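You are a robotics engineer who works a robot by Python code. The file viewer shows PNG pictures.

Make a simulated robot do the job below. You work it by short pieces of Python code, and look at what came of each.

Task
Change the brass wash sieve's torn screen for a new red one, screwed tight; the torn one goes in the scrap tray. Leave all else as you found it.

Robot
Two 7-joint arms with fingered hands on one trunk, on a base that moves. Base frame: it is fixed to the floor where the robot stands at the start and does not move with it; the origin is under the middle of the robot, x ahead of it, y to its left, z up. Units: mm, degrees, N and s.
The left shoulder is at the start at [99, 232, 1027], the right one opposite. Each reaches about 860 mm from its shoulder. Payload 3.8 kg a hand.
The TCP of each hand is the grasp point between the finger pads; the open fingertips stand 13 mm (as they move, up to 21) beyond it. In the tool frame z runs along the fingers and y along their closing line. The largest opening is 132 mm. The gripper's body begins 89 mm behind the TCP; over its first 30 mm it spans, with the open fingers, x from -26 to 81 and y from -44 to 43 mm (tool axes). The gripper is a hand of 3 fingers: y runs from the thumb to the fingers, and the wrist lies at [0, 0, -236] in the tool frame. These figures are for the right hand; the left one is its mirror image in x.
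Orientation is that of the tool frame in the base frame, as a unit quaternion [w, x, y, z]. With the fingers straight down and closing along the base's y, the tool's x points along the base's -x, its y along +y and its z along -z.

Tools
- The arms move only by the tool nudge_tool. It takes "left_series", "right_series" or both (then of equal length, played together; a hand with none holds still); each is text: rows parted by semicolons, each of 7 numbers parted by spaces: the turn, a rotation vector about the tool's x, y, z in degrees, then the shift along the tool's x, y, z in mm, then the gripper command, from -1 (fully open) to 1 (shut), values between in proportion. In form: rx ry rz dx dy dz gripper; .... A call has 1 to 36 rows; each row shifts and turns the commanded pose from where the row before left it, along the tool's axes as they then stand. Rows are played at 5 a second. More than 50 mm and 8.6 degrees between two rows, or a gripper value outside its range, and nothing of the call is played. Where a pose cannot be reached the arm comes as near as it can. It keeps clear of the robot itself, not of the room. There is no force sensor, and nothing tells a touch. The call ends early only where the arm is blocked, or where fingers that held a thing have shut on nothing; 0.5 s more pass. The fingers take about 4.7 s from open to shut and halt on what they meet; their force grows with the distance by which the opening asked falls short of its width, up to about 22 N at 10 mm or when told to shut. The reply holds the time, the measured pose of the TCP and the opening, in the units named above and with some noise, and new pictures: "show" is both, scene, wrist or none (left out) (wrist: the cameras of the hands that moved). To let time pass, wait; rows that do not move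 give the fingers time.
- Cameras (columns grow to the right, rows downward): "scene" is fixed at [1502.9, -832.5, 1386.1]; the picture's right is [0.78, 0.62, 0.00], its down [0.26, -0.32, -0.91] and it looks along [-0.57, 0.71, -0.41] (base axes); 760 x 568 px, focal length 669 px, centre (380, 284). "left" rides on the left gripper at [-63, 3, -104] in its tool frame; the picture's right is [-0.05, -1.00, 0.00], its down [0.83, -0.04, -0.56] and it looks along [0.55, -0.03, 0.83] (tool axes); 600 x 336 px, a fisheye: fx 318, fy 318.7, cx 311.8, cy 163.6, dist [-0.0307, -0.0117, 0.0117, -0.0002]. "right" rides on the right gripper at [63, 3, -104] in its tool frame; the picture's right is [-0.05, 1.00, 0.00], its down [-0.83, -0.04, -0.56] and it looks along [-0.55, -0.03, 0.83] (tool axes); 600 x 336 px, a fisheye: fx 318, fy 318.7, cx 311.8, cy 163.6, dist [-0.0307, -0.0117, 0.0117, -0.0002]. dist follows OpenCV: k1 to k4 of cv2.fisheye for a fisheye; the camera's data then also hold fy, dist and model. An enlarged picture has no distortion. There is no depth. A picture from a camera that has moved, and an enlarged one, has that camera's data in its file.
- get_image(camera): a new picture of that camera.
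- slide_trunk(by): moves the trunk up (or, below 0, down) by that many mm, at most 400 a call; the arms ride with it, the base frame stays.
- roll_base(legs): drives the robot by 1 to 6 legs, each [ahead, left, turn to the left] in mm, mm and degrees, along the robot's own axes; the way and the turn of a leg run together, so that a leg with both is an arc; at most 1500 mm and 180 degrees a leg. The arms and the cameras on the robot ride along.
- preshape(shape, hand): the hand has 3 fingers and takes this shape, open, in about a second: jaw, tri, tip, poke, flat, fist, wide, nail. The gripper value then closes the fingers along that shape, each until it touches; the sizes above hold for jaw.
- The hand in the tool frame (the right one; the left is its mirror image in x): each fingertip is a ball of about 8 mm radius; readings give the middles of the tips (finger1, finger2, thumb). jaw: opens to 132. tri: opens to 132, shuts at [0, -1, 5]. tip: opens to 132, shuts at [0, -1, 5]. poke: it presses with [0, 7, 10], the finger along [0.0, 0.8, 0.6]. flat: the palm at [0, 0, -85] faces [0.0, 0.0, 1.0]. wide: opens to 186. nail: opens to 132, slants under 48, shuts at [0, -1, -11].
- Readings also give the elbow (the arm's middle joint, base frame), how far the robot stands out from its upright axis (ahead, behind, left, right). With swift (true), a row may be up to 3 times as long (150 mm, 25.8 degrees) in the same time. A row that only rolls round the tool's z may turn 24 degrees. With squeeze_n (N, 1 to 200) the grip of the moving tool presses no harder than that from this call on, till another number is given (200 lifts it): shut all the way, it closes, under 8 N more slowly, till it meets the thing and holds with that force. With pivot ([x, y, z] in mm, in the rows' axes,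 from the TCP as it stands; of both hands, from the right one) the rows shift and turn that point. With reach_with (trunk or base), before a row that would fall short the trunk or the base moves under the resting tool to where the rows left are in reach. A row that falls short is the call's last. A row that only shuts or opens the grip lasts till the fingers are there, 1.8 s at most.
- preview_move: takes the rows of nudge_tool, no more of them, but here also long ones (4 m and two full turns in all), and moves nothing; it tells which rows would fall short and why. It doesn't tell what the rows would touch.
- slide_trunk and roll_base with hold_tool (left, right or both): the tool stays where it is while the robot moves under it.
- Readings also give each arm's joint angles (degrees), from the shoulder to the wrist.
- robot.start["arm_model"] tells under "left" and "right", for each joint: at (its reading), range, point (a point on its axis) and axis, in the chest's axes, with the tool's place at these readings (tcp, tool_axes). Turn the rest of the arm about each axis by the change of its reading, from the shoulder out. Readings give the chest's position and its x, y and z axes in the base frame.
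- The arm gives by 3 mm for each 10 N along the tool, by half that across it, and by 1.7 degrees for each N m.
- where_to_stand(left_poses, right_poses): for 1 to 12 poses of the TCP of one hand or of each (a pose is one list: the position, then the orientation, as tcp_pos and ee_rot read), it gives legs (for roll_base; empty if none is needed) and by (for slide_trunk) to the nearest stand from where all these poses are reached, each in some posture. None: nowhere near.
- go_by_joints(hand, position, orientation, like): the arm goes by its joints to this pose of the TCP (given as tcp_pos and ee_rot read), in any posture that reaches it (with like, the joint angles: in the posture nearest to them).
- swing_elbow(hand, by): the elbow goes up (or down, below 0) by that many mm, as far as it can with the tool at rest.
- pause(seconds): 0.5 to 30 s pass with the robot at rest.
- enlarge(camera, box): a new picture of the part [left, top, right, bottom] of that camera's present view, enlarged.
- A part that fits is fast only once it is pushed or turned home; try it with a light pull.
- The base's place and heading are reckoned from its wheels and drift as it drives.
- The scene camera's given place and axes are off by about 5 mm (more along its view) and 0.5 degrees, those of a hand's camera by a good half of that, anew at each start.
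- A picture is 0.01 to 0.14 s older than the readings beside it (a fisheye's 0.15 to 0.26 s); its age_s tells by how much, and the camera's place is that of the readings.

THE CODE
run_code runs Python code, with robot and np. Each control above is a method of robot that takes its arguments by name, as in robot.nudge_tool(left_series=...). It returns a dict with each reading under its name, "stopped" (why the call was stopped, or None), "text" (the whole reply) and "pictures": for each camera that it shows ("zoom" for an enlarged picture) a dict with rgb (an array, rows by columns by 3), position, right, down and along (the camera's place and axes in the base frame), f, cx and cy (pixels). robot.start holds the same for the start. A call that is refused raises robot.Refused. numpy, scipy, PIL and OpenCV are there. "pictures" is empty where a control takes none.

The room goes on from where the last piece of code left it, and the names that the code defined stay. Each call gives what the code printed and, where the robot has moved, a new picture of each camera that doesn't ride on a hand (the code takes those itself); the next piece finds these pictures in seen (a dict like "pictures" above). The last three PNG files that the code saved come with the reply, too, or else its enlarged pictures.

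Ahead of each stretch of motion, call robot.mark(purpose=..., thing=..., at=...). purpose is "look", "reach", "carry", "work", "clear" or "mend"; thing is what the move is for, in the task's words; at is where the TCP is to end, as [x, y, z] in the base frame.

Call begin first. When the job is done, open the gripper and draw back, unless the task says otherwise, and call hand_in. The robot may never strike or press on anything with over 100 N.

Request:
begin()

```text
The code runs in /workdir/runs/start0.
time: 0.0
left_tcp_pos: [510.8, 90.1, 1083.1]
left_ee_rot: [0.0, 0.0, 1.0, 0.0]
left_gripper_width: 131.9
left_shape: jaw
left_fingertips: [[-11.7, 73.4, 4.8], [11.7, 73.7, 4.5], [0.7, -75.3, 3.8]]
left_joint angles: [145.8, 51.9, -69.1, 75.9, -66.6, 115.2, -26.2]
left_elbow: [373.0, 316.3, 1182.1]
right_tcp_pos: [300.9, -219.0, 1127.3]
right_ee_rot: [0.0, 0.0, 1.0, 0.0]
right_gripper_width: 132.0
right_shape: jaw
right_fingertips: [[12.1, 74.6, 4.8], [-11.8, 73.9, 5.9], [0.3, -75.7, 4.1]]
right_joint angles: [43.7, 146.7, 31.1, 105.3, -24.1, 102.9, 137.0]
right_elbow: [96.5, -416.7, 1273.5]
trunk travel left (down, up): [-312.0, 169.0]
robot x, y, heading: [-0.1, 1.1, 0.1]
stands out: [599.0, 287.0, 388.0, 497.0]
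chest position: [53.0, 0.3, 1011.6]
chest axes: [[0.8502, 0.0, -0.5265], [0.0, 1.0, 0.0], [0.5265, 0.0, 0.8502]]
at 0 s; pictures: scene
```

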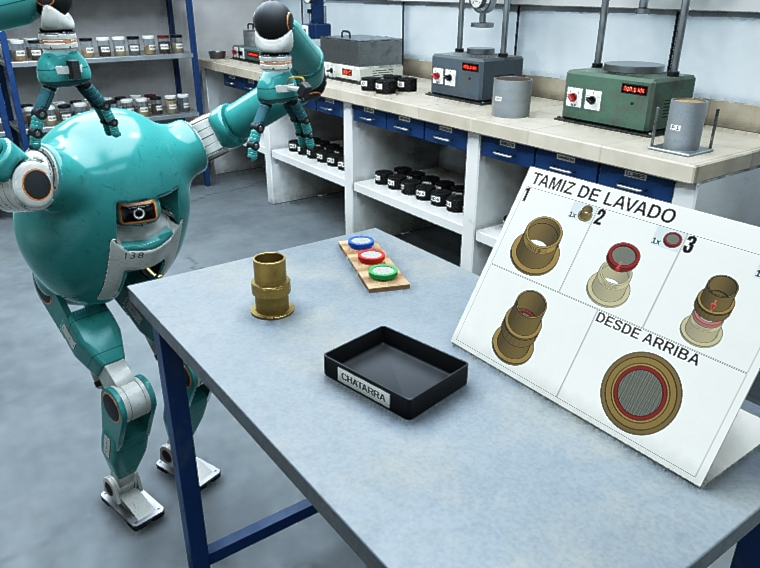

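```python
from PIL import Image
print(robot.start.keys())
print(robot.start['text'])
print(robot.start['arm_model'])
def save(p,n):
    Image.fromarray(p['rgb']).save(n)
r=robot.enlarge(camera='scene',box=[225,235,325,335]); zs=r['pictures']['zoom']; save(zs,'z1.png')
r=robot.enlarge(camera='scene',box=[320,215,430,305]); zb=r['pictures']['zoom'];save(zb,'z2.png')
r=robot.enlarge(camera='scene',box=[440,150,760,490]); save(r['pictures']['zoom'],'z3.png')
print({k:(v if k!='rgb' else v.shape) for k,v in zs.items()})
```

```text
dict_keys(['stopped', 'text', 'time', 'left_tcp_pos', 'left_ee_rot', 'left_gripper_width', 'left_shape', 'left_fingertips', 'left_joint angles', 'left_elbow', 'right_tcp_pos', 'right_ee_rot', 'right_gripper_width', 'right_shape', 'right_fingertips', 'right_joint angles', 'right_elbow', 'trunk travel left (down, up)', 'robot x, y, heading', 'stands out', 'chest position', 'chest axes', 'pictures', 'arm_model'])
time: 0.0
left_tcp_pos: [510.8, 90.1, 1083.1]
left_ee_rot: [0.0, 0.0, 1.0, 0.0]
left_gripper_width: 131.9
left_shape: jaw
left_fingertips: [[-11.7, 73.4, 4.8], [11.7, 73.7, 4.5], [0.7, -75.3, 3.8]]
left_joint angles: [145.8, 51.9, -69.1, 75.9, -66.6, 115.2, -26.2]
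left_elbow: [373.0, 316.3, 1182.1]
right_tcp_pos: [300.9, -219.0, 1127.3]
right_ee_rot: [0.0, 0.0, 1.0, 0.0]
right_gripper_width: 132.0
right_shape: jaw
right_fingertips: [[12.1, 74.6, 4.8], [-11.8, 73.9, 5.9], [0.3, -75.7, 4.1]]
right_joint angles: [43.7, 146.7, 31.1, 105.3, -24.1, 102.9, 137.0]
right_elbow: [96.5, -416.7, 1273.5]
trunk travel left (down, up): [-312.0, 169.0]
robot x, y, heading: [-0.1, 1.1, 0.1]
stands out: [599.0, 287.0, 388.0, 497.0]
chest position: [53.0, 0.3, 1011.6]
chest axes: [[0.8502, 0.0, -0.5265], [0.0, 1.0, 0.0], [0.5265, 0.0, 0.8502]]
{'left': {'at': [145.79, 51.88, -69.09, 75.9, -66.62, 115.16, -26.21], 'range': [[-66.0, 170.0], [-23.0, 147.0], [-147.0, 147.0], [2.0, 144.0], [-164.0, 164.0], [-115.0, 115.0], [-172.0, 172.0]], 'point': [[20.0, 173.9, 0.0], [31.5, 231.9, 35.6], [76.2, 265.1, 114.7], [180.6, 315.1, 310.6], [204.9, 254.3, 385.8], [228.4, 90.0, 501.7], [257.4, 90.0, 454.9]], 'axis': [[0.0, -0.9553, -0.2955], [-0.827, -0.1661, 0.5371], [-0.4623, -0.3428, -0.8178], [0.8867, -0.1748, -0.4279], [-0.1162, 0.8117, -0.5724], [0.7625, 0.4422, 0.4723], [-0.5266, 0.0003, 0.8501]], 'slides': [False, False, False, False, False, False, False], 'tcp': [352.9, 90.0, 300.8], 'tool_axes': [[-0.8501, -0.0005, -0.5266], [-0.0003, 1.0, -0.0005], [0.5266, -0.0003, -0.8501]]}, 'right': {'at': [43.69, 146.67, 31.14, 105.31, -24.14, 102.94, 137.01], 'range': [[-66.0, 170.0], [-23.0, 147.0], [-147.0, 147.0], [2.0, 144.0], [-164.0, 164.0], [-115.0, 115.0], [-172.0, 172.0]], 'point': [[20.0, -173.9, 0.0], [34.1, -241.2, 5.4], [-8.4, -299.4, 69.9], [-97.4, -418.2, 242.5], [-64.6, -363.0, 318.9], [25.8, -218.8, 428.3], [54.8, -218.8, 381.6]], 'axis': [[0.0, -0.9553, 0.2955], [-0.7231, -0.2041, -0.6599], [-0.4392, -0.6014, 0.6673], [-0.8302, 0.5556, -0.0458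], [0.447, 0.7126, 0.5407], [-0.6214, 0.6822, -0.3852], [0.527, 0.0001, -0.8499]], 'slides': [False, False, False, False, False, False, False], 'tcp': [150.4, -218.8, 227.4], 'tool_axes': [[-0.8499, 0.0004, -0.527], [0.0003, 1.0, 0.0003], [0.527, 0.0001, -0.8499]]}}
{'position': array([1502.9, -832.5, 1386.1]), 'right': array([0.7818, 0.6235, 0.    ]), 'down': array([ 0.2554, -0.3202, -0.9123]), 'along': array([-0.5688,  0.7132, -0.4096]), 'f': 3799.0, 'cx': 976.4, 'cy': 278.3, 'age_s': 0.092, 'rgb': (568, 760, 3)}
at 0 s; pictures: z1.png, z2.png, z3.png
```

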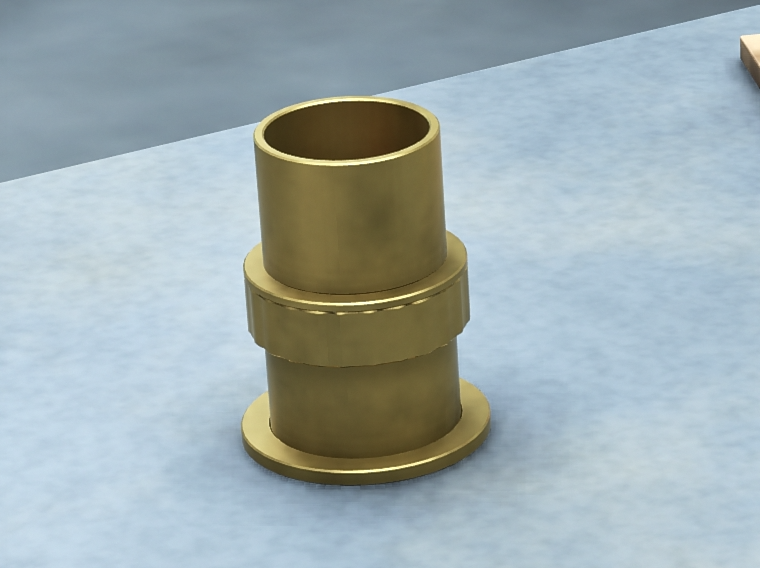

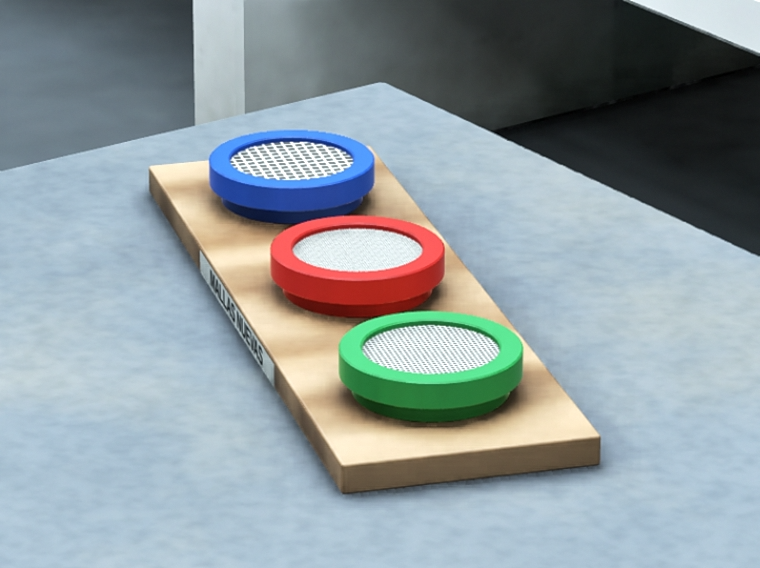

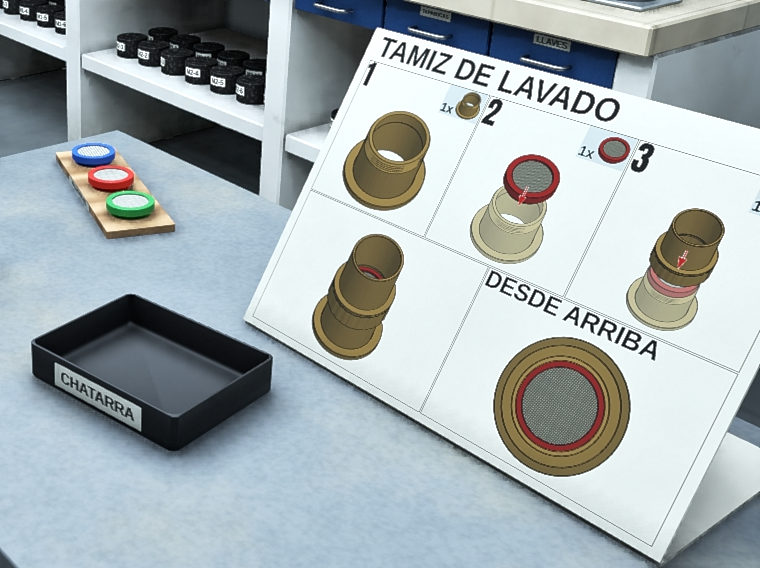

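```python
r=robot.enlarge(camera='scene',box=[490,190,690,340]); save(r['pictures']['zoom'],'z1.png')
pl=robot.get_image(camera='left')['pictures']['left']; save(pl,'l.png')
pr=robot.get_image(camera='right')['pictures']['right']; save(pr,'r.png')
for p in (pl,pr):print({k:(v if k!='rgb' else v.shape) for k,v in p.items()})
```

```text
{'position': array([ 574.7,   95.3, 1187.1]), 'right': array([ 5.220e-02, -9.986e-01,  3.000e-04]), 'down': array([-0.8305, -0.0432,  0.5553]), 'along': array([-0.5546, -0.0293, -0.8316]), 'f': 318.0, 'cx': 311.8, 'cy': 163.6, 'fy': 318.7, 'dist': array([-0.0307, -0.0117,  0.0117, -0.0002]), 'model': 'fisheye', 'age_s': 0.178, 'rgb': (336, 600, 3)}
{'position': array([ 238.8, -216.8, 1231.5]), 'right': array([5.260e-02, 9.986e-01, 2.000e-04]), 'down': array([ 0.8307, -0.0439,  0.555 ]), 'along': array([ 0.5542, -0.029 , -0.8319]), 'f': 318.0, 'cx': 311.8, 'cy': 163.6, 'fy': 318.7, 'dist': array([-0.0307, -0.0117,  0.0117, -0.0002]), 'model': 'fisheye', 'age_s': 0.253, 'rgb': (336, 600, 3)}
at 0 s; pictures: z1.png, l.png, r.png
```

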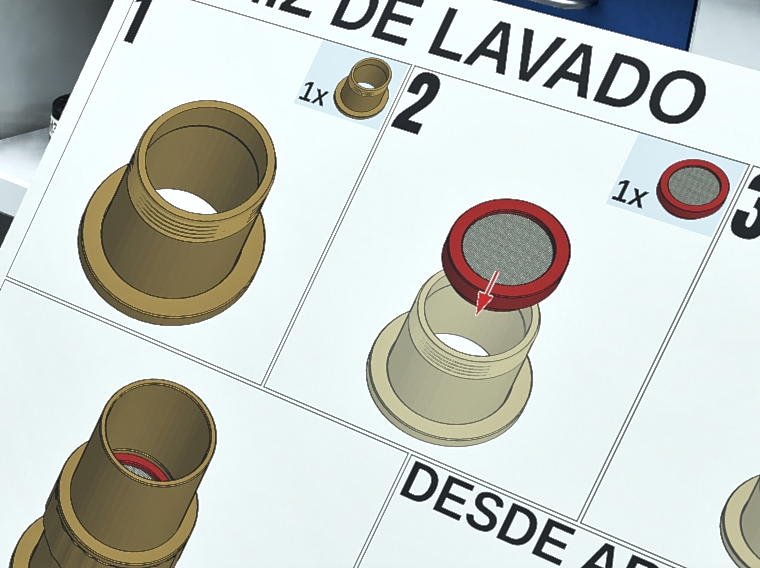

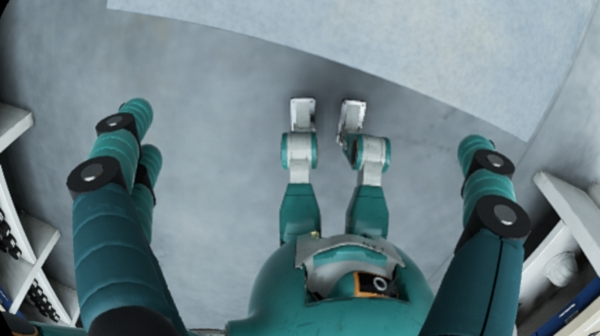

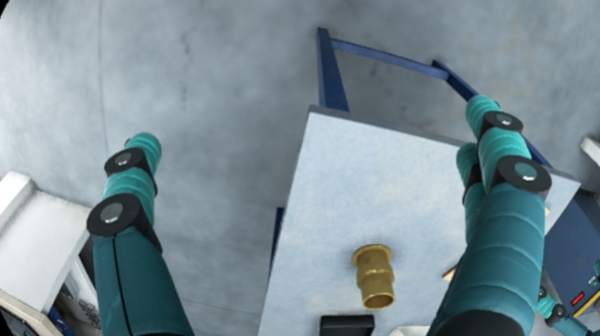

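```python
import cv2
from scipy.spatial.transform import Rotation as Rot
from scipy.optimize import least_squares
def ray(p,u,v):
    fy=p.get('fy',p['f'])
    x=(u-p['cx'])/p['f']; y=(v-p['cy'])/fy
    if p.get('model')=='fisheye':
        td=np.hypot(x,y); t=td; k=p['dist']
        for i in range(20):
            t=td/(1+k[0]*t**2+k[1]*t**4+k[2]*t**6+k[3]*t**8)
        d=np.array([np.sin(t)*x/td,np.sin(t)*y/td,np.cos(t)])
    else: d=np.array([x,y,1.])
    D=d[0]*np.array(p['right'])+d[1]*np.array(p['down'])+d[2]*np.array(p['along'])
    return np.array(p['position'],float),D/np.linalg.norm(D)
def proj(p,P):
    P=np.atleast_2d(P)-np.array(p['position'])
    x=P@np.array(p['right']);y=P@np.array(p['down']);z=P@np.array(p['along'])
    fy=p.get('fy',p['f'])
    if p.get('model')=='fisheye':
        r=np.hypot(x,y);t=np.arctan2(r,z);k=p['dist']
        td=t*(1+k[0]*t**2+k[1]*t**4+k[2]*t**6+k[3]*t**8)
        return np.c_[p['cx']+p['f']*td*x/r,p['cy']+fy*td*y/r]
    return np.c_[p['cx']+p['f']*x/z,p['cy']+fy*y/z]
def tri(*rays):
    A=np.zeros((3,3));b=np.zeros(3)
    for o,d in rays:
        M=np.eye(3)-np.outer(d,d);A+=M;b+=M@o
    P=np.linalg.solve(A,b)
    return P,[float(np.linalg.norm(np.cross(P-o,d))) for o,d in rays]
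def onz(p,u,v,z):
    o,d=ray(p,u,v);return o+d*(z-o[2])/d[2]
sc=robot.start['pictures']['scene']
print(tri(ray(sc,128,286),ray(pr,309,111),ray(pl,527,141)))
print(tri(ray(sc,375.5,228),ray(pr,581,181),ray(pl,107,9)))
r=robot.enlarge(camera='right',box=[325,230,425,320]); zr=r['pictures']['zoom'];save(zr,'z1.png')
print({k:(v if k!='rgb' else v.shape) for k,v in zr.items()})
r=robot.enlarge(camera='scene',box=[310,310,480,430]); zt=r['pictures']['zoom'];save(zt,'z2.png')
r=robot.enlarge(camera='scene',box=[660,255,760,355]); save(r['pictures']['zoom'],'z3.png')
```

```text
(array([ 407.09977755, -226.30595722,  858.65315511]), [3.402661298331566, 2.9266647252548528, 4.0049648494308565])
(array([560.3718528 , 330.91017028, 858.23645732]), [1.1065480630151374, 2.929579833728696, 2.4433262899218984])
{'position': array([ 238.8, -216.8, 1231.5]), 'right': array([5.260e-02, 9.986e-01, 2.000e-04]), 'down': array([ 0.8307, -0.0439,  0.555 ]), 'along': array([ 0.5542, -0.029 , -0.8319]), 'f': 1614.1, 'cx': -68.0, 'cy': -331.6, 'age_s': 0.253, 'rgb': (600, 600, 3)}
at 0 s; pictures: z1.png, z2.png, z3.png
```

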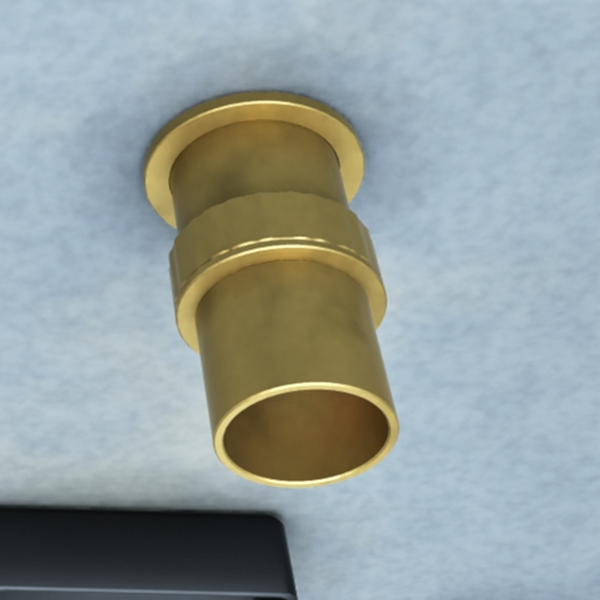

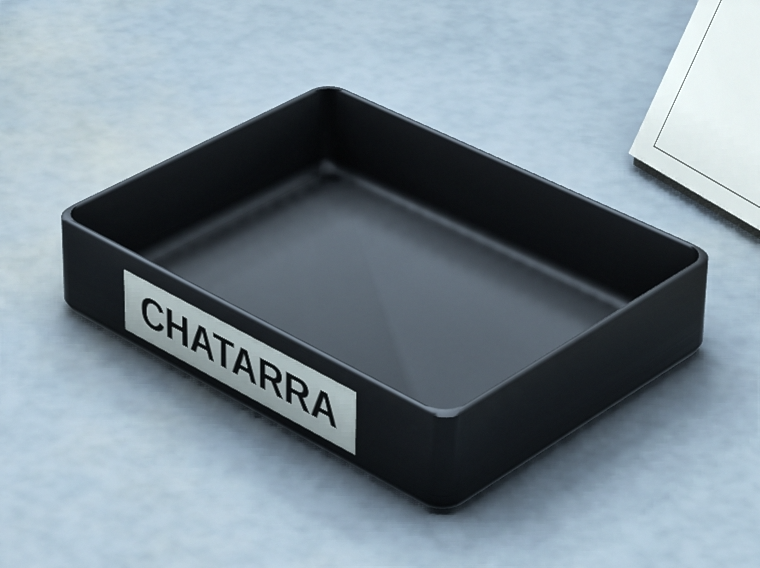

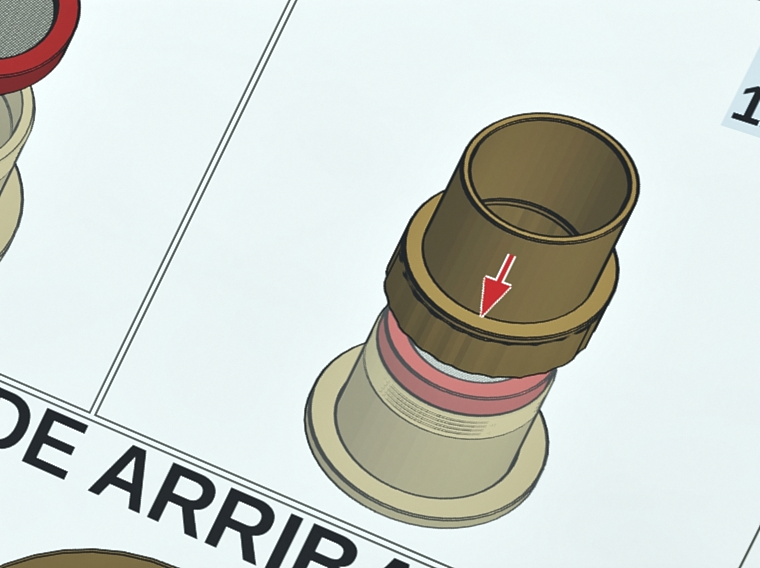

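```python
def circ(c,r,n=720):
    a=np.linspace(0,2*np.pi,n);return np.c_[c[0]+r*np.cos(a),c[1]+r*np.sin(a),np.full(n,c[2])]
def cres(p,pts,c,r):
    out=[]
    for u,v in pts:
        P=onz(p,u,v,c[2]); out.append(np.hypot(P[0]-c[0],P[1]-c[1])-r)
    return out
print(tri(ray(zs,347,130),ray(zr,306,435)))
print(tri(ray(zs,366,418),ray(zr,255,175)))
def overlay(p,circles,name,scale=1):
    im=p['rgb'].copy()
    if scale!=1: im=cv2.resize(im,None,fx=scale,fy=scale,interpolation=cv2.INTER_CUBIC)
    for c,r in circles:
        q=(proj(p,circ(c,r,90))+.5)*scale-.5
        for u,v in q: 
            if abs(u)<5000 and abs(v)<5000: cv2.circle(im,(int(round(u)),int(round(v))),1,(255,0,255),-1)
    Image.fromarray(im).save(name)
obs={'top':[(254,134),(440,125),(345,96),(350,165)],
'ctop':[(244,268),(467,256),(355,309),(290,300),(430,291)],
'cbot':[(249,327),(355,367),(469,317)],
'ftop':[(242,423),(490,412),(365,474),(280,459),(450,457)],
'fbot':[(365,486),(290,475),(450,469)],
'tube':[(269,421),(462,412),(365,458)],
'utube':[(262,262),(447,255),(355,294)]}
names=list(obs)
def f(x):
    cx,cy,zt_,rt,zc,rc,zcb,zf,rf,rb=x
    R=[]
    for n,(z,r) in dict(top=(zt_,rt),ctop=(zc,rc),cbot=(zcb,rc),ftop=(zf,rf),fbot=(858,rf),tube=(zf,rb),utube=(zc,rt)).items():
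        R+=cres(zs,obs[n],(cx,cy,z),r)
    return R
s=least_squares(f,[650,-100,950,25,920,30,900,862,35,27]);print(s.x.round(1),np.round(s.fun,1))
for n,(u,v) in dict(blue=(292,159),red=(358,248),green=(431,347)).items(): print(n,onz(zb,u,v,880))
for u,v in [(343,493),(600,465),(150,190)]: print(onz(zb,u,v,858))
for u,v in [(343,466),(600,437),(150,166)]: print(onz(zb,u,v,868))
print([onz(zb,u,v,880) for u,v in [(271,251),(445,246),(358,216),(358,282)]])
for u,v in [(66,305),(440,514),(703,347)]: print(onz(zt,u,v,858))
for u,v in [(62,213),(443,417),(708,255),(328,86)]: print(onz(zt,u,v,890))
print('card',onz(sc,452,344,858),onz(sc,700,488,858))
print('table',onz(sc,128,286,858),onz(sc,375,228,858),onz(sc,372,567,858),onz(sc,480,277,858))
```

```text
(array([ 699.46431207, -128.42478005,  960.78126979]), [2.0775480469372356, 2.0775480469373377])
(array([ 699.16785878, -128.33722549,  865.70395787]), [1.232001275514574, 1.232001275514539])
[ 693.1 -120.9  958.6   27.6  915.8   34.2  895.8  862.3   38.5   29.3] [-0.   0.1  0.5  0.6 -0.3 -0.6  2.4 -0.6  0.4 -0.2  0.1 -1.1  0.2 -0.7
  0.8 -1.7  1.6  0.3 -1.7  1.1  1.1 -0.3 -0.8  1.  -0.2 -2. ]
blue [623.79230702 204.0434688  880.        ]
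red [693.75607444 154.13157681 880.        ]
green [763.38276913 104.30936303 880.        ]
[779.59198018  41.81829348 858.        ]
[827.34833378 105.4282449  858.        ]
[566.63876312 194.22598608 858.        ]
[781.30520206  39.83878747 868.        ]
[828.21508348 103.93650224 868.        ]
[568.66589848 192.339371   868.        ]
[array([673.36648044, 134.49889403, 880.        ]), array([714.76288993, 173.1392264 , 880.        ]), array([675.59826231, 176.36533625, 880.        ]), array([712.31765989, 131.40340765, 880.        ])]
[ 910.04172593 -220.2602512   858.        ]
[1075.63516227 -236.46459181  858.        ]
[1088.47317899 -110.5332126   858.        ]
[ 906.28178754 -216.55142938  890.        ]
[1074.03571546 -233.75323132  890.        ]
[1086.21820746 -107.10052694  890.        ]
[919.15128645 -91.94087461 890.        ]
card [1006.73975396  -24.84427731  858.        ] [1413.20634538 -130.9061095   858.        ]
table [ 398.08474803 -221.171242    858.        ] [558.26373787 332.94134765 858.        ] [1190.88628448 -453.99865499  858.        ] [902.82155298 236.47209321 858.        ]
at 0 s; pictures: none, as the robot has not moved
```

```python
r=robot.enlarge(camera='scene',box=[220,40,350,170]); zl=r['pictures']['zoom'];save(zl,'z1.png')
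r=robot.enlarge(camera='scene',box=[5,20,145,160]); zrh=r['pictures']['zoom'];save(zrh,'z2.png')
r=robot.enlarge(camera='scene',box=[0,100,330,560]); zbody=r['pictures']['zoom'];save(zbody,'z3.png')
```

```text
at 0 s; pictures: z1.png, z2.png, z3.png
```

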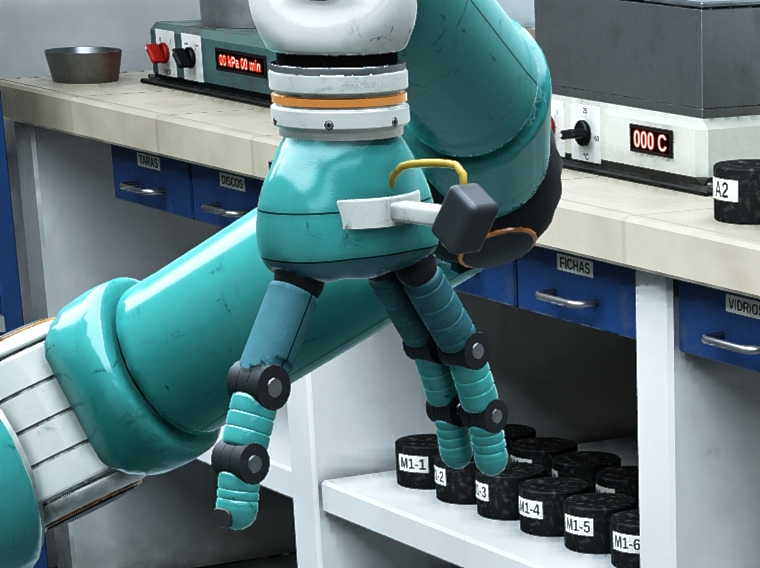

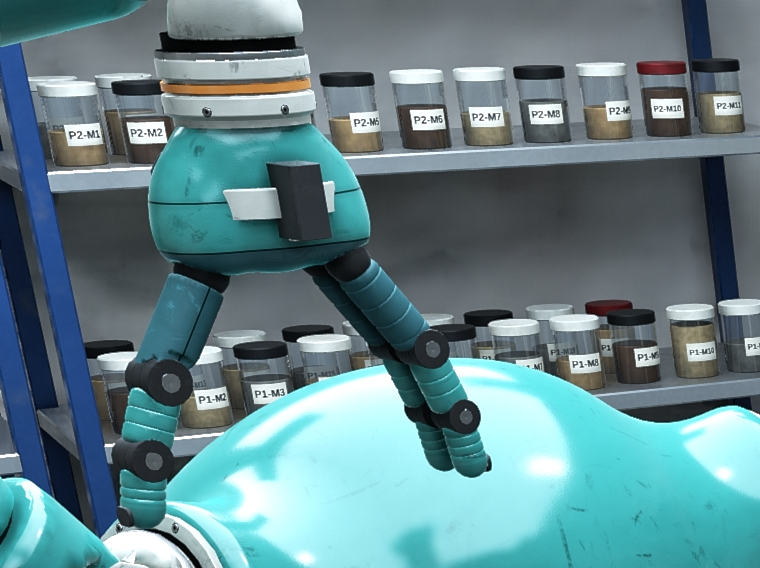

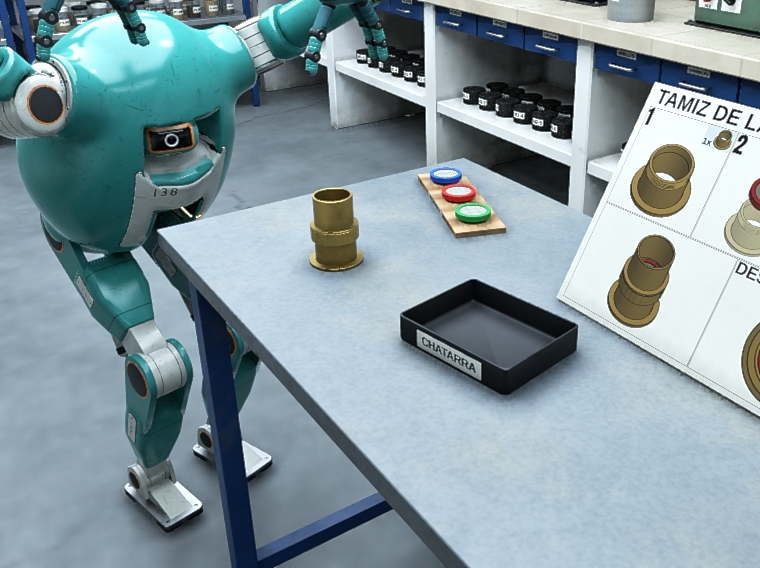

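```python
print('head lens',tri(ray(sc,140,213),ray(pl,380,285)))
print('toe R',onz(sc,135,531,0),onz(sc,163,513,0),'toe L',onz(sc,199,489,0),onz(sc,220,476,0))
def quat(R):
    q=Rot.from_matrix(R).as_quat();return [float(q[3]),float(q[0]),float(q[1]),float(q[2])]
def qR(q): return Rot.from_quat([q[1],q[2],q[3],q[0]]).as_matrix()
def Rz(a): return Rot.from_euler('z',a,degrees=True).as_matrix()
R0=np.diag([-1.,1,-1])
def Rdown(yaw): return Rz(yaw)@R0
def Rhold(al,th,roll=0):
    a=np.array([np.cos(np.radians(al)),np.sin(np.radians(al)),0]);t=np.radians(th)
    z=np.cos(t)*a+[0,0,-np.sin(t)];x=np.sin(t)*a+[0,0,np.cos(t)]
    return np.c_[x,np.cross(z,x),z]@Rz(roll)
L=[[698,-127,960]+quat(Rdown(0)),[698,-127,1030]+quat(Rdown(0)),[694,150,895]+quat(Rdown(0)),[965,-150,890]+quat(Rdown(0))]
Rr=[[686,-131,883]+quat(Rhold(20,10))]
w=robot.where_to_stand(left_poses=L,right_poses=Rr);print(w['text'])
w=robot.where_to_stand(left_poses=L[:3],right_poses=Rr);print(w['text'])
r=robot.enlarge(camera='scene',box=[240,270,304,324]); zs2=r['pictures']['zoom'];save(zs2,'z1.png')
r=robot.enlarge(camera='right',box=[345,237,402,294]); zr2=r['pictures']['zoom'];save(zr2,'z2.png')
r=robot.enlarge(camera='left',box=[220,80,470,336]); save(r['pictures']['zoom'],'z3.png')
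```

```text
head lens (array([165.57286128, -33.40649629, 908.20338207]), [0.6972612477908, 0.6972612477910181])
toe R [  90.17046912 -151.93745617    0.        ] [ 91.76743781 -62.13191674   0.        ] toe L [90.93925464 65.06222872  0.        ] [ 94.07633678 142.02397089   0.        ]
legs: [[225.0, 75.0, 0.0], [0.0, 0.0, -60.0]]
by: 0.0
legs: [[150.0, -75.0, 0.0], [0.0, 0.0, -30.0]]
by: 0.0
at 0 s; pictures: scene, z1.png, z2.png, z3.png
```

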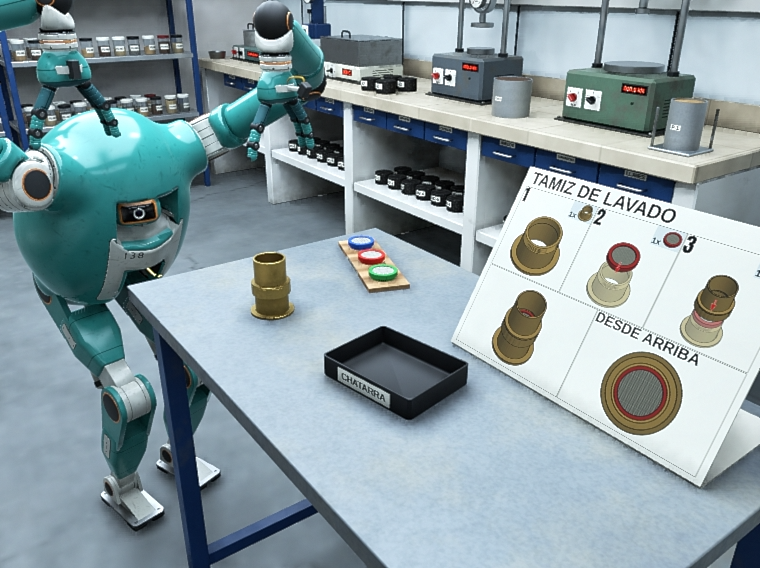

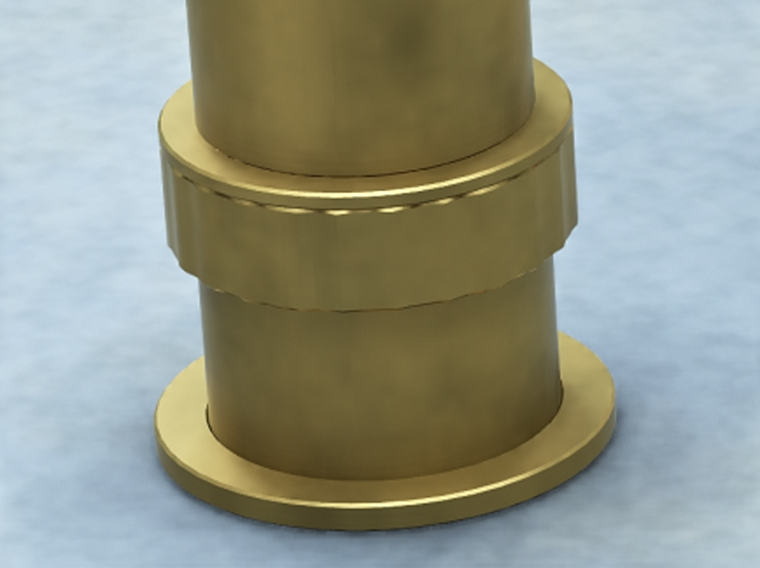

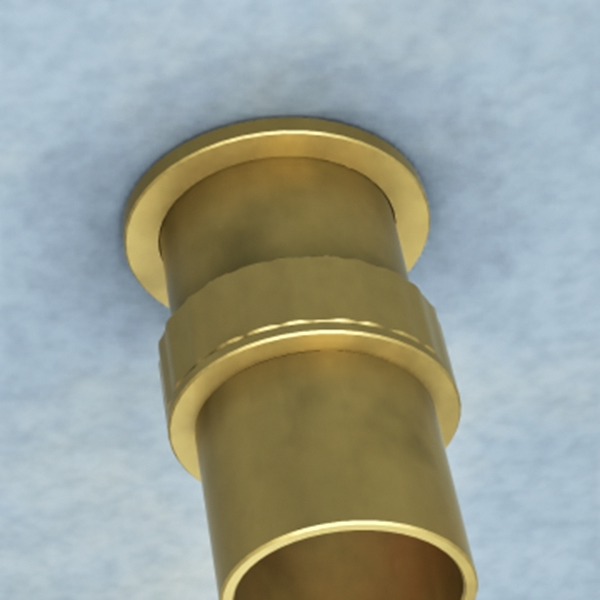

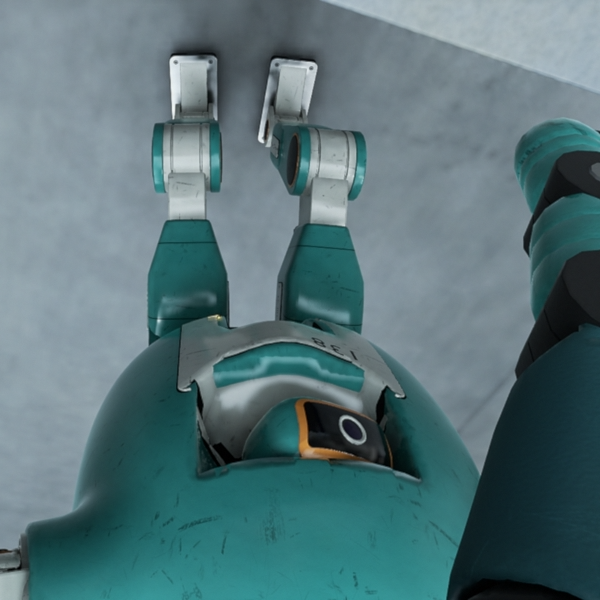

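```python
AM=robot.start['arm_model']
CP0=np.array(robot.start['chest position']);CA0=np.array(robot.start['chest axes']).T
def fk(h,q):
    m=AM[h];R=np.eye(3);t=np.zeros(3);pts=[];ax=[]
    for i in range(7):
        p=np.array(m['point'][i]);a=np.array(m['axis'][i]);a=a/np.linalg.norm(a)
        pts.append(R@p+t);ax.append(R@a)
        Ri=Rot.from_rotvec(a*np.radians(q[i]-m['at'][i])).as_matrix()
        t=R@(p-Ri@p)+t;R=R@Ri
    return R@np.array(m['tcp'])+t,R@np.array(m['tool_axes']).T,np.array(pts),np.array(ax)
def chest(st):
    return Rz(st[2])@CP0+[st[0],st[1],0],Rz(st[2])@CA0
def ik(h,P,R,ch,q0,center=True):
    cp,ca=ch;Pc=ca.T@(np.array(P)-cp);Rc=ca.T@R
    rg=np.array(AM[h]['range']);q=np.array(q0,float)
    for it in range(80):
        p,r,pts,ax=fk(h,q)
        e=np.r_[Pc-p,200*Rot.from_matrix(Rc@r.T).as_rotvec()]
        J=np.r_[np.cross(ax,p-pts).T,200*ax.T]
        Ji=J.T@np.linalg.inv(J@J.T+25*np.eye(6))
        dq=np.degrees(Ji@e)
        if center and it<65:
            g=np.exp(-(q-rg[:,0])/15)-np.exp(-(rg[:,1]-q)/15)
            dq+=(np.eye(7)-Ji@J)@g*20
        dq*=min(1,20/np.abs(dq).max())
        q=np.clip(q+dq,rg[:,0],rg[:,1])
        if not center and np.linalg.norm(e)<.3:break
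    return q,np.linalg.norm(e),np.minimum(q-rg[:,0],rg[:,1]-q).min(),(ca@pts.T).T+cp
ql0=robot.start['left_joint angles'];qr0=robot.start['right_joint angles']
np.set_printoptions(suppress=True,precision=1,linewidth=170)
for st in [(170,-50,-30),(180,-40,-42),(200,0,-50)]:
    ch=chest(st);print(st,'edge dist',446-(st[0]*.961-st[1]*.277))
    for P in [(698,-127,960),(698,-127,1040),(694,150,895),(960,-140,890)]:
        q,e,m,pts=ik('left',P,Rdown(st[2]),ch,ql0);print(' L',P,q,round(e,1),round(m),pts[3])
    for al in (0,20,40):
        q,e,m,pts=ik('right',(686,-131,883),Rhold(al,13),ch,[30,30,0,100,0,0,0]);print(' R',al,q,round(e,1),round(m),pts[3],pts[5])
```

```text
(170, -50, -30) edge dist 268.78
 L (698, -127, 960) [141.1  75.4 -85.1 102.7 -65.7  96.6 -31.5] 0.0 18 [ 663.1  166.4 1149.9]
 L (698, -127, 1040) [150.8  72.5 -86.3  92.7 -60.4 105.1 -34.8] 0.0 10 [ 648.5  153.3 1184.7]
 L (694, 150, 895) [ 93.9 128.6 -57.2 123.5 -64.4  85.2 -66.5] 0.0 18 [ 495.4  373.4 1143.6]
 L (960, -140, 890) [127.8  46.3 -85.5  22.  -80.2  97.5 -86.1] 20.7 17 [ 658.8  -41.9 1071.3]
 R 0 [ 70.4   2.2 -50.4 117.5 -21.7 -80.5 132.2] 0.0 25 [ 334.8 -333.1  751.8] [ 455.7 -131.   936.2]
 R 20 [ 71.2  14.7 -44.2 121.2   5.6 -63.5 122.4] 0.0 23 [ 323.9 -404.5  762.1] [ 469.6 -209.8  936.2]
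 R 40 [ 73.9  23.8 -38.7 115.   41.5 -47.3  99. ] 0.0 29 [ 319.6 -454.8  786.3] [ 509.6 -279.1  936.2]
(180, -40, -42) edge dist 261.94
 L (698, -127, 960) [135.9  92.6 -78.1 113.9 -65.4 100.9 -36.4] 0.0 14 [ 699.7  164.2 1128.1]
 L (698, -127, 1040) [148.6  88.9 -81.  103.9 -60.1 110.4 -37.9] 0.0 5 [ 692.1  148.  1158.8]
 L (694, 150, 895) [114.1 147.  -77.2 130.  -67.1  90.9 -80.6] 5.6 0 [ 492.3  364.1 1115.5]
 L (960, -140, 890) [129.2  70.4 -97.3  44.4 -71.4  93.3 -89.2] 0.0 22 [ 723.3   40.9 1099.6]
 R 0 [ 77.2  -1.2 -57.  111.3 -15.5 -75.5 136.4] 0.0 22 [ 313.8 -340.   775.9] [ 455.7 -131.   936.2]
 R 20 [ 79.3  10.7 -52.  113.5  10.7 -56.4 124.4] 0.0 31 [ 298.8 -406.6  789.3] [ 469.6 -209.8  936.2]
 R 40 [ 84.1  19.  -49.3 105.7  49.7 -39.2  96.1] 0.0 38 [ 295.6 -453.3  820.8] [ 509.6 -279.1  936.2]
(200, 0, -50) edge dist 253.8
 L (698, -127, 960) [132.   97.9 -72.6 118.4 -64.2 102.3 -36.6] 0.0 13 [ 738.7  159.3 1120.1]
 L (698, -127, 1040) [146.8  93.8 -77.1 108.4 -58.8 112.4 -37.2] 0.0 3 [ 732.7  141.3 1148.8]
 L (694, 150, 895) [128.6 147.  -81.5 137.4 -69.  101.7 -80.3] 54.0 0 [ 573.5  364.4 1074.7]
 L (960, -140, 890) [127.8  83.5 -93.9  58.9 -74.2  93.3 -87.6] 0.0 22 [ 756.4   77.7 1101.2]
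 R 0 [ 78.3   0.5 -58.  112.5  -9.1 -70.8 134.8] 0.0 23 [ 290.7 -325.6  780. ] [ 455.7 -131.   936.2]
 R 20 [ 81.6  11.8 -53.4 112.1  19.  -50.8 120.4] 0.0 32 [ 271.6 -387.8  799.8] [ 469.6 -209.8  936.2]
 R 40 [ 87.7  18.8 -52.1 101.8  63.6 -35.6  85.2] 0.0 42 [ 269.9 -427.8  836.7] [ 509.6 -279.1  936.2]
at 0 s; pictures: none, as the robot has not moved
```

```python
for st in [(170,-90,-34),(170,-110,-30),(175,-80,-38),(160,-130,-34),(180,-100,-30),(170,-140,-26)]:
    ch=chest(st);print(st,'edge dist',446-(st[0]*.961-st[1]*.277),'corner',np.hypot(400-st[0],-222-st[1]))
    for P in [(698,-127,960),(698,-127,1040),(694,150,895),(694,150,960),(970,-152,888),(970,-152,935)]:
        q,e,m,pts=ik('left',P,Rdown(st[2]),ch,ql0);print(' L',P,q,round(e,1),round(m),pts[3])
    for al in (35,50):
        R=Rhold(al,13)
        for back in (13,100):
            q,e,m,pts=ik('right',np.array([698,-127,880])-back*R[:,2],R,ch,[30,30,0,100,0,0,0]);print(' R',al,q,round(e,1),round(m),pts[3],pts[5])
print('leg',onz(sc,165,335,800),onz(sc,165,335,830))
print(tri(ray(sc,208,552),ray(pr,332,44)))
```

```text
(170, -90, -34) edge dist 257.7 corner 265.18672666632466
 L (698, -127, 960) [137.8  88.6 -80.7 111.1 -65.7  99.7 -35.5] 0.0 15 [ 663.5  163.5 1133.9]
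 L (698, -127, 1040) [149.4  85.1 -82.9 101.2 -60.4 109.  -37.5] 0.0 6 [ 655.4  147.6 1165.8]
 L (694, 150, 895) [105.2 140.1 -72.2 123.4 -66.   86.7 -79.8] 0.0 7 [ 461.5  338.1 1136.5]
 L (694, 150, 960) [102.8 139.6 -59.7 117.1 -59.8  96.7 -80.6] 0.0 7 [ 462.7  333.1 1146.7]
 L (970, -152, 888) [126.9  51.1 -90.5  16.6 -76.6  97.6 -96.7] 13.1 15 [ 676.4  -82.1 1067.3]
 L (970, -152, 935) [131.4  55.2 -89.6  23.7 -78.  101.1 -92.8] 14.8 14 [ 674.7  -72.3 1095.1]
 R 35 [ 79.4  16.6 -47.9 112.1  26.5 -48.4 113.2] 0.0 32 [ 328.9 -469.   796.5] [ 499.  -266.4  936.1]
 R 35 [ 70.7  22.9 -39.6 129.2  31.9 -57.7 109. ] 0.0 15 [ 279.  -496.8  771.9] [ 429.5 -315.   955.7]
 R 50 [ 83.6  21.6 -46.4 103.4  61.2 -38.6  85.1] 0.0 41 [ 334.6 -496.9  823.1] [ 541.8 -313.2  936.1]
 R 50 [ 75.3  29.6 -35.6 116.5  67.5 -47.2  81.7] 0.0 27 [ 281.8 -533.5  803.8] [ 487.4 -378.1  955.7]
(170, -110, -30) edge dist 252.16 corner 255.82024939398366
 L (698, -127, 960) [138.8  85.7 -81.8 109.8 -65.7  99.  -34.1] 0.0 16 [ 650.   162.4 1137.9]
 L (698, -127, 1040) [149.8  82.4 -83.7  99.8 -60.3 108.  -36.5] 0.0 7 [ 641.1  146.9 1170.4]
 L (694, 150, 895) [100.9 136.  -68.4 120.9 -65.4  85.6 -78. ] 0.0 11 [ 454.7  329.2 1141.9]
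 L (694, 150, 960) [ 97.2 136.1 -55.3 114.6 -59.4  95.2 -79.2] 0.0 11 [ 453.9  323.4 1154.2]
 L (970, -152, 888) [127.1  50.9 -87.5  22.7 -78.6  97.1 -90.2] 13.6 18 [ 670.1  -77.5 1069.7]
 L (970, -152, 935) [131.3  51.3 -85.9  22.  -81.1 101.7 -90.3] 22.2 13 [ 664.3  -78.2 1095.7]
 R 35 [ 77.2  16.5 -46.8 114.8  21.7 -51.8 115.7] 0.0 29 [ 346.3 -476.1  787.2] [ 499.  -266.4  936.1]
 R 35 [ 68.7  22.1 -39.2 132.2  26.5 -61.4 111.6] 0.0 12 [ 299.2 -503.1  763. ] [ 429.5 -315.   955.7]
 R 50 [ 80.9  22.1 -44.5 107.1  53.9 -41.   90.8] 0.0 37 [ 351.2 -507.2  811.7] [ 541.8 -313.2  936.1]
 R 50 [ 72.5  29.9 -33.8 120.7  60.9 -49.1  87.2] 0.0 23 [ 299.6 -545.4  793.7] [ 487.4 -378.1  955.7]
(175, -80, -38) edge dist 255.66500000000002 corner 266.06202284429844
 L (698, -127, 960) [135.6  93.2 -77.7 114.3 -65.3 101.  -36.6] 0.0 14 [ 678.1  163.3 1127.2]
 L (698, -127, 1040) [148.4  89.4 -80.7 104.2 -60.  110.6 -38. ] 0.0 4 [ 672.1  146.3 1157.6]
 L (694, 150, 895) [110.2 146.1 -76.4 125.9 -66.9  88.8 -83.3] 0.0 1 [ 463.2  340.2 1125.8]
 L (694, 150, 960) [109.2 144.7 -64.4 119.6 -60.7  99.4 -83.4] 0.0 2 [ 468.3  336.  1133.5]
 L (970, -152, 888) [128.3  61.8 -97.4  30.9 -70.8  94.8 -93.8] 0.0 20 [ 709.5   -9.1 1089.8]
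 L (970, -152, 935) [ 131.6   53.   -97.    10.9  -73.3  102.4 -103.7] 0.2 9 [ 694.9  -58.7 1098.9]
 R 35 [ 81.8  15.7 -50.1 109.9  29.6 -45.7 112.1] 0.0 34 [ 318.3 -465.9  805.6] [ 499.  -266.4  936.1]
 R 35 [ 73.1  22.5 -41.6 126.9  35.1 -55.  107.5] 0.0 17 [ 266.4 -493.8  779.8] [ 429.5 -315.   955.7]
 R 50 [ 86.5  20.3 -49.2 100.6  66.4 -36.5  81.4] 0.0 43 [ 324.6 -491.5  833.9] [ 541.8 -313.2  936.1]
 R 50 [ 78.1  28.4 -38.3 113.4  71.9 -45.8  78.1] 0.0 31 [ 270.8 -526.7  812.5] [ 487.4 -378.1  955.7]
(160, -130, -34) edge dist 256.23 corner 257.0291812226775
 L (698, -127, 960) [134.6  95.2 -77.4 112.9 -66.1 101.7 -40. ] 0.0 13 [ 640.9  157.5 1124. ]
 L (698, -127, 1040) [148.2  91.2 -81.2 102.9 -61.2 111.5 -41.3] 0.0 4 [ 637.7  139.2 1154. ]
 L (694, 150, 895) [105.3 143.  -75.8 118.4 -66.6  86.7 -88.3] 0.0 4 [ 436.2  301.6 1136.8]
 L (694, 150, 960) [103.7 142.3 -64.1 112.3 -61.6  97.2 -88.9] 0.0 5 [ 438.7  297.3 1145.1]
 L (970, -152, 888) [ 126.1   48.4  -92.4    3.4  -76.    99.  -107.2] 3.0 1 [ 683.8  -66.6 1075.5]
 L (970, -152, 935) [131.8  61.  -93.4  28.1 -74.9  99.6 -94.5] 12.2 15 [ 675.3  -81.2 1096.5]
 R 35 [ 83.3  12.2 -52.3 107.7  21.  -48.  119.4] 0.0 35 [ 341.7 -486.5  808.5] [ 499.  -266.4  936.1]
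 R 35 [ 74.8  18.6 -45.5 126.1  25.  -58.1 114.9] 0.0 18 [ 296.  -517.2  780.3] [ 429.5 -315.   955.7]
 R 50 [ 87.8  17.8 -51.4 100.   55.1 -35.6  92.4] 0.0 41 [ 347.5 -517.5  836.3] [ 541.8 -313.2  936.1]
 R 50 [ 78.9  25.8 -40.9 114.8  60.2 -45.3  88.3] 0.0 29 [ 296.4 -556.4  810. ] [ 487.4 -378.1  955.7]
(180, -100, -30) edge dist 245.32 corner 251.56311335328954
 L (698, -127, 960) [139.1  84.2 -81.6 110.6 -65.2  98.5 -31.7] 0.0 17 [ 662.4  164.6 1140. ]
 L (698, -127, 1040) [149.8  81.1 -83.1 100.7 -59.6 107.5 -34.1] 0.0 8 [ 652.5  149.8 1172.7]
 L (694, 150, 895) [101.9 136.1 -67.9 123.6 -65.3  85.8 -75.3] 0.0 11 [ 463.3  340.2 1140.7]
 L (694, 150, 960) [ 98.3 136.2 -54.7 117.2 -58.8  95.5 -76.5] 0.0 11 [ 462.7  334.5 1152.7]
 L (970, -152, 888) [127.8  40.7 -91.6   3.9 -76.   99.  -98.8] 8.5 2 [ 691.7  -26.6 1079.8]
 L (970, -152, 935) [131.9  50.2 -87.8  22.  -79.1 101.5 -89.2] 16.7 14 [ 672.   -74.  1094.9]
 R 35 [ 75.3  17.6 -45.5 117.5  22.5 -52.9 114.3] 0.0 26 [ 346.5 -471.6  780.9] [ 499.  -266.4  936.1]
 R 35 [ 66.7  23.1 -37.5 134.5  27.9 -62.1 110.3] 0.0 9 [ 298.3 -497.3  758.2] [ 429.5 -315.   955.7]
 R 50 [ 78.9  23.3 -42.9 109.7  54.4 -42.3  90. ] 0.0 34 [ 351.2 -503.   805.3] [ 541.8 -313.2  936.1]
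 R 50 [ 70.7  31.2 -32.1 122.7  62.2 -49.9  86.4] 0.0 21 [ 298.7 -540.8  790.1] [ 487.4 -378.1  955.7]
(170, -140, -26) edge dist 243.85 corner 244.18026128252055
 L (698, -127, 960) [139.1  84.5 -82.3 109.1 -65.7  98.7 -33.7] 0.0 16 [ 632.2  159.2 1139.4]
 L (698, -127, 1040) [149.9  81.3 -84.   99.2 -60.3 107.6 -36.1] 0.0 7 [ 623.6  143.4 1172.3]
 L (694, 150, 895) [ 96.8 132.7 -65.1 117.3 -65.2  85.1 -78. ] 0.0 14 [ 442.8  311.9 1144.6]
 L (694, 150, 960) [ 91.6 133.4 -51.2 111.  -59.4  94.3 -79.6] 0.0 14 [ 440.8  304.9 1159.1]
 L (970, -152, 888) [127.2  48.3 -85.6  22.  -80.2  97.4 -88.2] 19.1 18 [ 661.6  -86.9 1070.2]
 L (970, -152, 935) [131.6  49.1 -85.   22.  -81.6 101.6 -88. ] 27.4 13 [ 656.6  -85.8 1095.9]
 R 35 [ 76.   15.2 -47.  116.5  15.7 -55.4 119.2] 0.0 28 [ 368.  -485.9  780.9] [ 499.  -266.4  936.1]
 R 35 [ 67.7  20.1 -40.6 134.4  19.6 -65.6 115. ] 0.0 10 [ 324.7 -511.5  756. ] [ 429.5 -315.   955.7]
 R 50 [ 79.1  21.5 -43.9 110.   45.6 -43.2  97.5] 0.0 34 [ 372.4 -520.7  803.1] [ 541.8 -313.2  936.1]
 R 50 [ 70.5  28.9 -33.6 124.5  52.6 -51.3  93.8] 0.0 19 [ 323.2 -560.1  784.3] [ 487.4 -378.1  955.7]
leg [ 523.6 -235.2  800. ] [ 573.7 -265.7  830. ]
(array([ 464.9, -166.1,  178.9]), [5.314271665058962, 5.314271665059172])
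at 0 s; pictures: none, as the robot has not moved
```

```python
th=np.radians(-34);V=np.array([[np.sin(th),-(1-np.cos(th))],[1-np.cos(th),np.sin(th)]])/th
al=np.linalg.solve(V,[175,-85]);print(al)
robot.mark(purpose='reach',thing='brass wash sieve',at=[649,-296,1083])
S=robot.roll_base(legs=[[float(al[0]),float(al[1]),-34]])
print(S['text'])
pl1=robot.get_image(camera='left')['pictures']['left']; save(pl1,'l.png')
pr1=robot.get_image(camera='right')['pictures']['right']; save(pr1,'r.png')
```

```text
[195.1 -30.6]
time: 2.4
left_tcp_pos: [648.0, -301.7, 1083.6]
left_ee_rot: [0.001, 0.296, 0.955, 0.001]
left_gripper_width: 131.9
left_shape: jaw
left_fingertips: [[-11.7, 73.4, 4.8], [11.7, 73.7, 4.5], [0.7, -75.3, 3.8]]
left_joint angles: [145.8, 51.9, -69.1, 75.9, -66.6, 115.2, -26.2]
left_elbow: [658.6, -37.1, 1184.1]
right_tcp_pos: [298.8, -437.0, 1127.3]
right_ee_rot: [-0.001, 0.297, 0.955, 0.0]
right_gripper_width: 132.0
right_shape: jaw
right_fingertips: [[12.1, 74.6, 4.8], [-11.8, 73.9, 5.9], [0.3, -75.7, 4.1]]
right_joint angles: [43.7, 146.7, 31.1, 105.3, -24.1, 102.9, 137.0]
right_elbow: [17.1, -488.6, 1271.6]
trunk travel left (down, up): [-312.0, 169.0]
robot x, y, heading: [176.1, -87.8, -34.5]
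stands out: [599.0, 287.0, 388.0, 497.0]
chest position: [218.6, -116.2, 1013.2]
chest axes: [[0.7007, -0.4813, -0.5267], [0.5663, 0.8242, 0.0001], [0.434, -0.2983, 0.8501]]
at 2 s; pictures: scene, l.png, r.png
```

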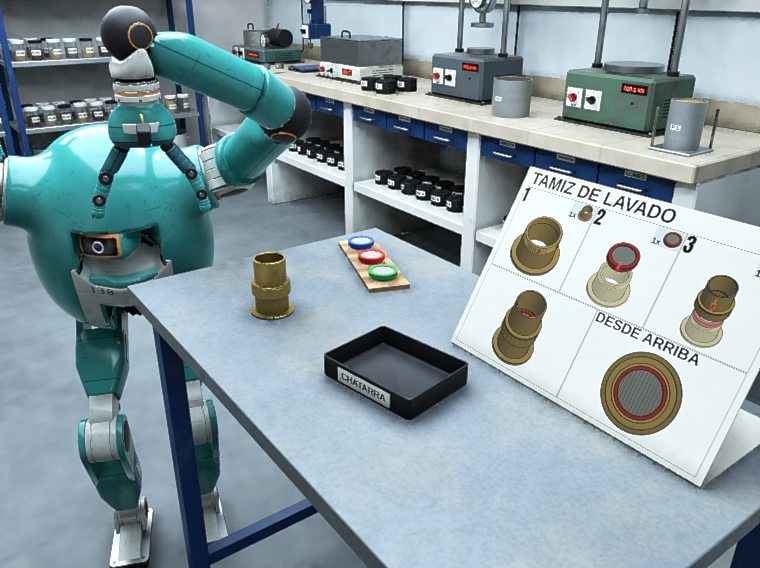

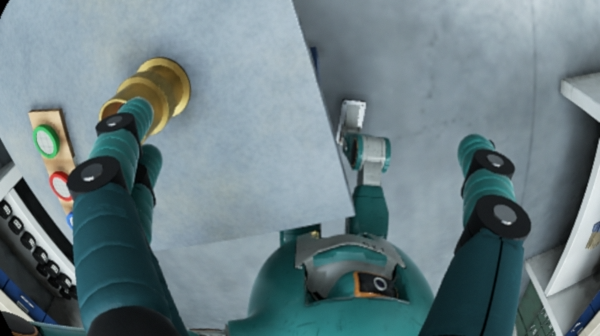

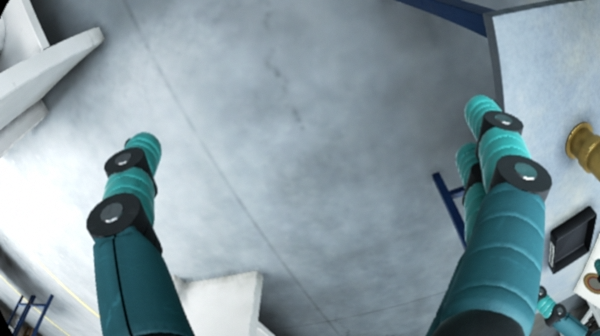

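```python
CMD={};GW={'left':132.,'right':132.}
def meas(h,s=None):
    s=s or S;return np.array(s[h+'_tcp_pos']),qR(s[h+'_ee_rot'])
def sync(h): CMD[h]=meas(h)
sync('left');sync('right')
def yawof(R): 
    return np.degrees(np.arctan2(-R[1,0],-R[0,0]))
def seg(p0,R0_,w0,p1,R1,w1,step=30,ang=8,n=None):
    rv=Rot.from_matrix(R0_.T@R1).as_rotvec()
    n=n or max(1,int(np.ceil(np.linalg.norm(np.array(p1)-p0)/step)),int(np.ceil(np.degrees(np.linalg.norm(rv))/ang)))
    return [(p0+(np.array(p1)-p0)*t,R0_@Rot.from_rotvec(rv*t).as_matrix(),w0+(w1-w0)*t) for t in np.arange(1,n+1)/n]
def path(h,*wps):
    p,R=CMD[h];w=GW[h];out=[]
    for d in wps:
        p1=np.array(d.get('p',p),float);R1=d.get('R',R);w1=d.get('w',w)
        out+=seg(p,R,w1 if d.get('now',True) else w,p1,R1,w1,d.get('step',30),d.get('ang',8),d.get('n'))
        p,R,w=p1,R1,w1
    return out
def rows(h,poses):
    p,R=CMD[h];o=[]
    for p1,R1,w in poses:
        rv=np.degrees(Rot.from_matrix(R.T@R1).as_rotvec());d=R.T@(p1-p)
        rv[np.abs(rv)<5e-4]=0;d[np.abs(d)<5e-4]=0
        o.append(' '.join('%.3f'%v for v in [*rv,*d,np.clip(1-2*w/132,-1,1)]));p,R=p1,R1
    return '; '.join(o)
def report(hs=('left','right')):
    print('t',S['time'],'stopped',S['stopped'],'chest',S['chest position'])
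    for h in hs:
        p,R=meas(h)
        print(h,'pos',p,'err',p-CMD[h][0],'roterr',np.round(np.degrees(Rot.from_matrix(R@CMD[h][1].T).as_rotvec()),2).tolist(),'w',S[h+'_gripper_width'],'\n  tips',S[h+'_fingertips'],'q',S[h+'_joint angles'],'elbow',S[h+'_elbow'])
def play(left=None,right=None,quiet=False,**kw):
    global S
    a={}
    if left: a['left_series']=rows('left',left)
    if right: a['right_series']=rows('right',right)
    S=robot.nudge_tool(**a,**kw)
    for h,ps in (('left',left),('right',right)):
        if ps: CMD[h]=(ps[-1][0],ps[-1][1]);GW[h]=ps[-1][2]
    if not quiet: report()
    if S['stopped']: print(S['text'])
    return S
def prev(h,poses): print(robot.preview_move(**{h+'_series':rows(h,poses)})['text'])
def img(c,name=None):
    p=robot.get_image(camera=c)['pictures'][c]
    if name: save(p,name)
    return p
def zoom(c,box,name=None):
    p=robot.enlarge(camera=c,box=[int(b) for b in box])['pictures']['zoom']
    if name: save(p,name)
    return p
print(onz(pl1,163,86,865),onz(pl1,353,219,860))
P=path('left',dict(p=(698,-127,1040),R=Rdown(-60),w=84,step=28))
prev('left',P)
```

```text
[ 699.4 -130.5  865. ] [ 404.8 -220.3  860. ]
every row is in reach
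left fingertips at the last pose, as now bent (base frame): [[767.0, -101.0, 1034.0], [755.0, -80.0, 1034.0], [632.0, -165.0, 1035.0]]
at 2 s; pictures: scene
```

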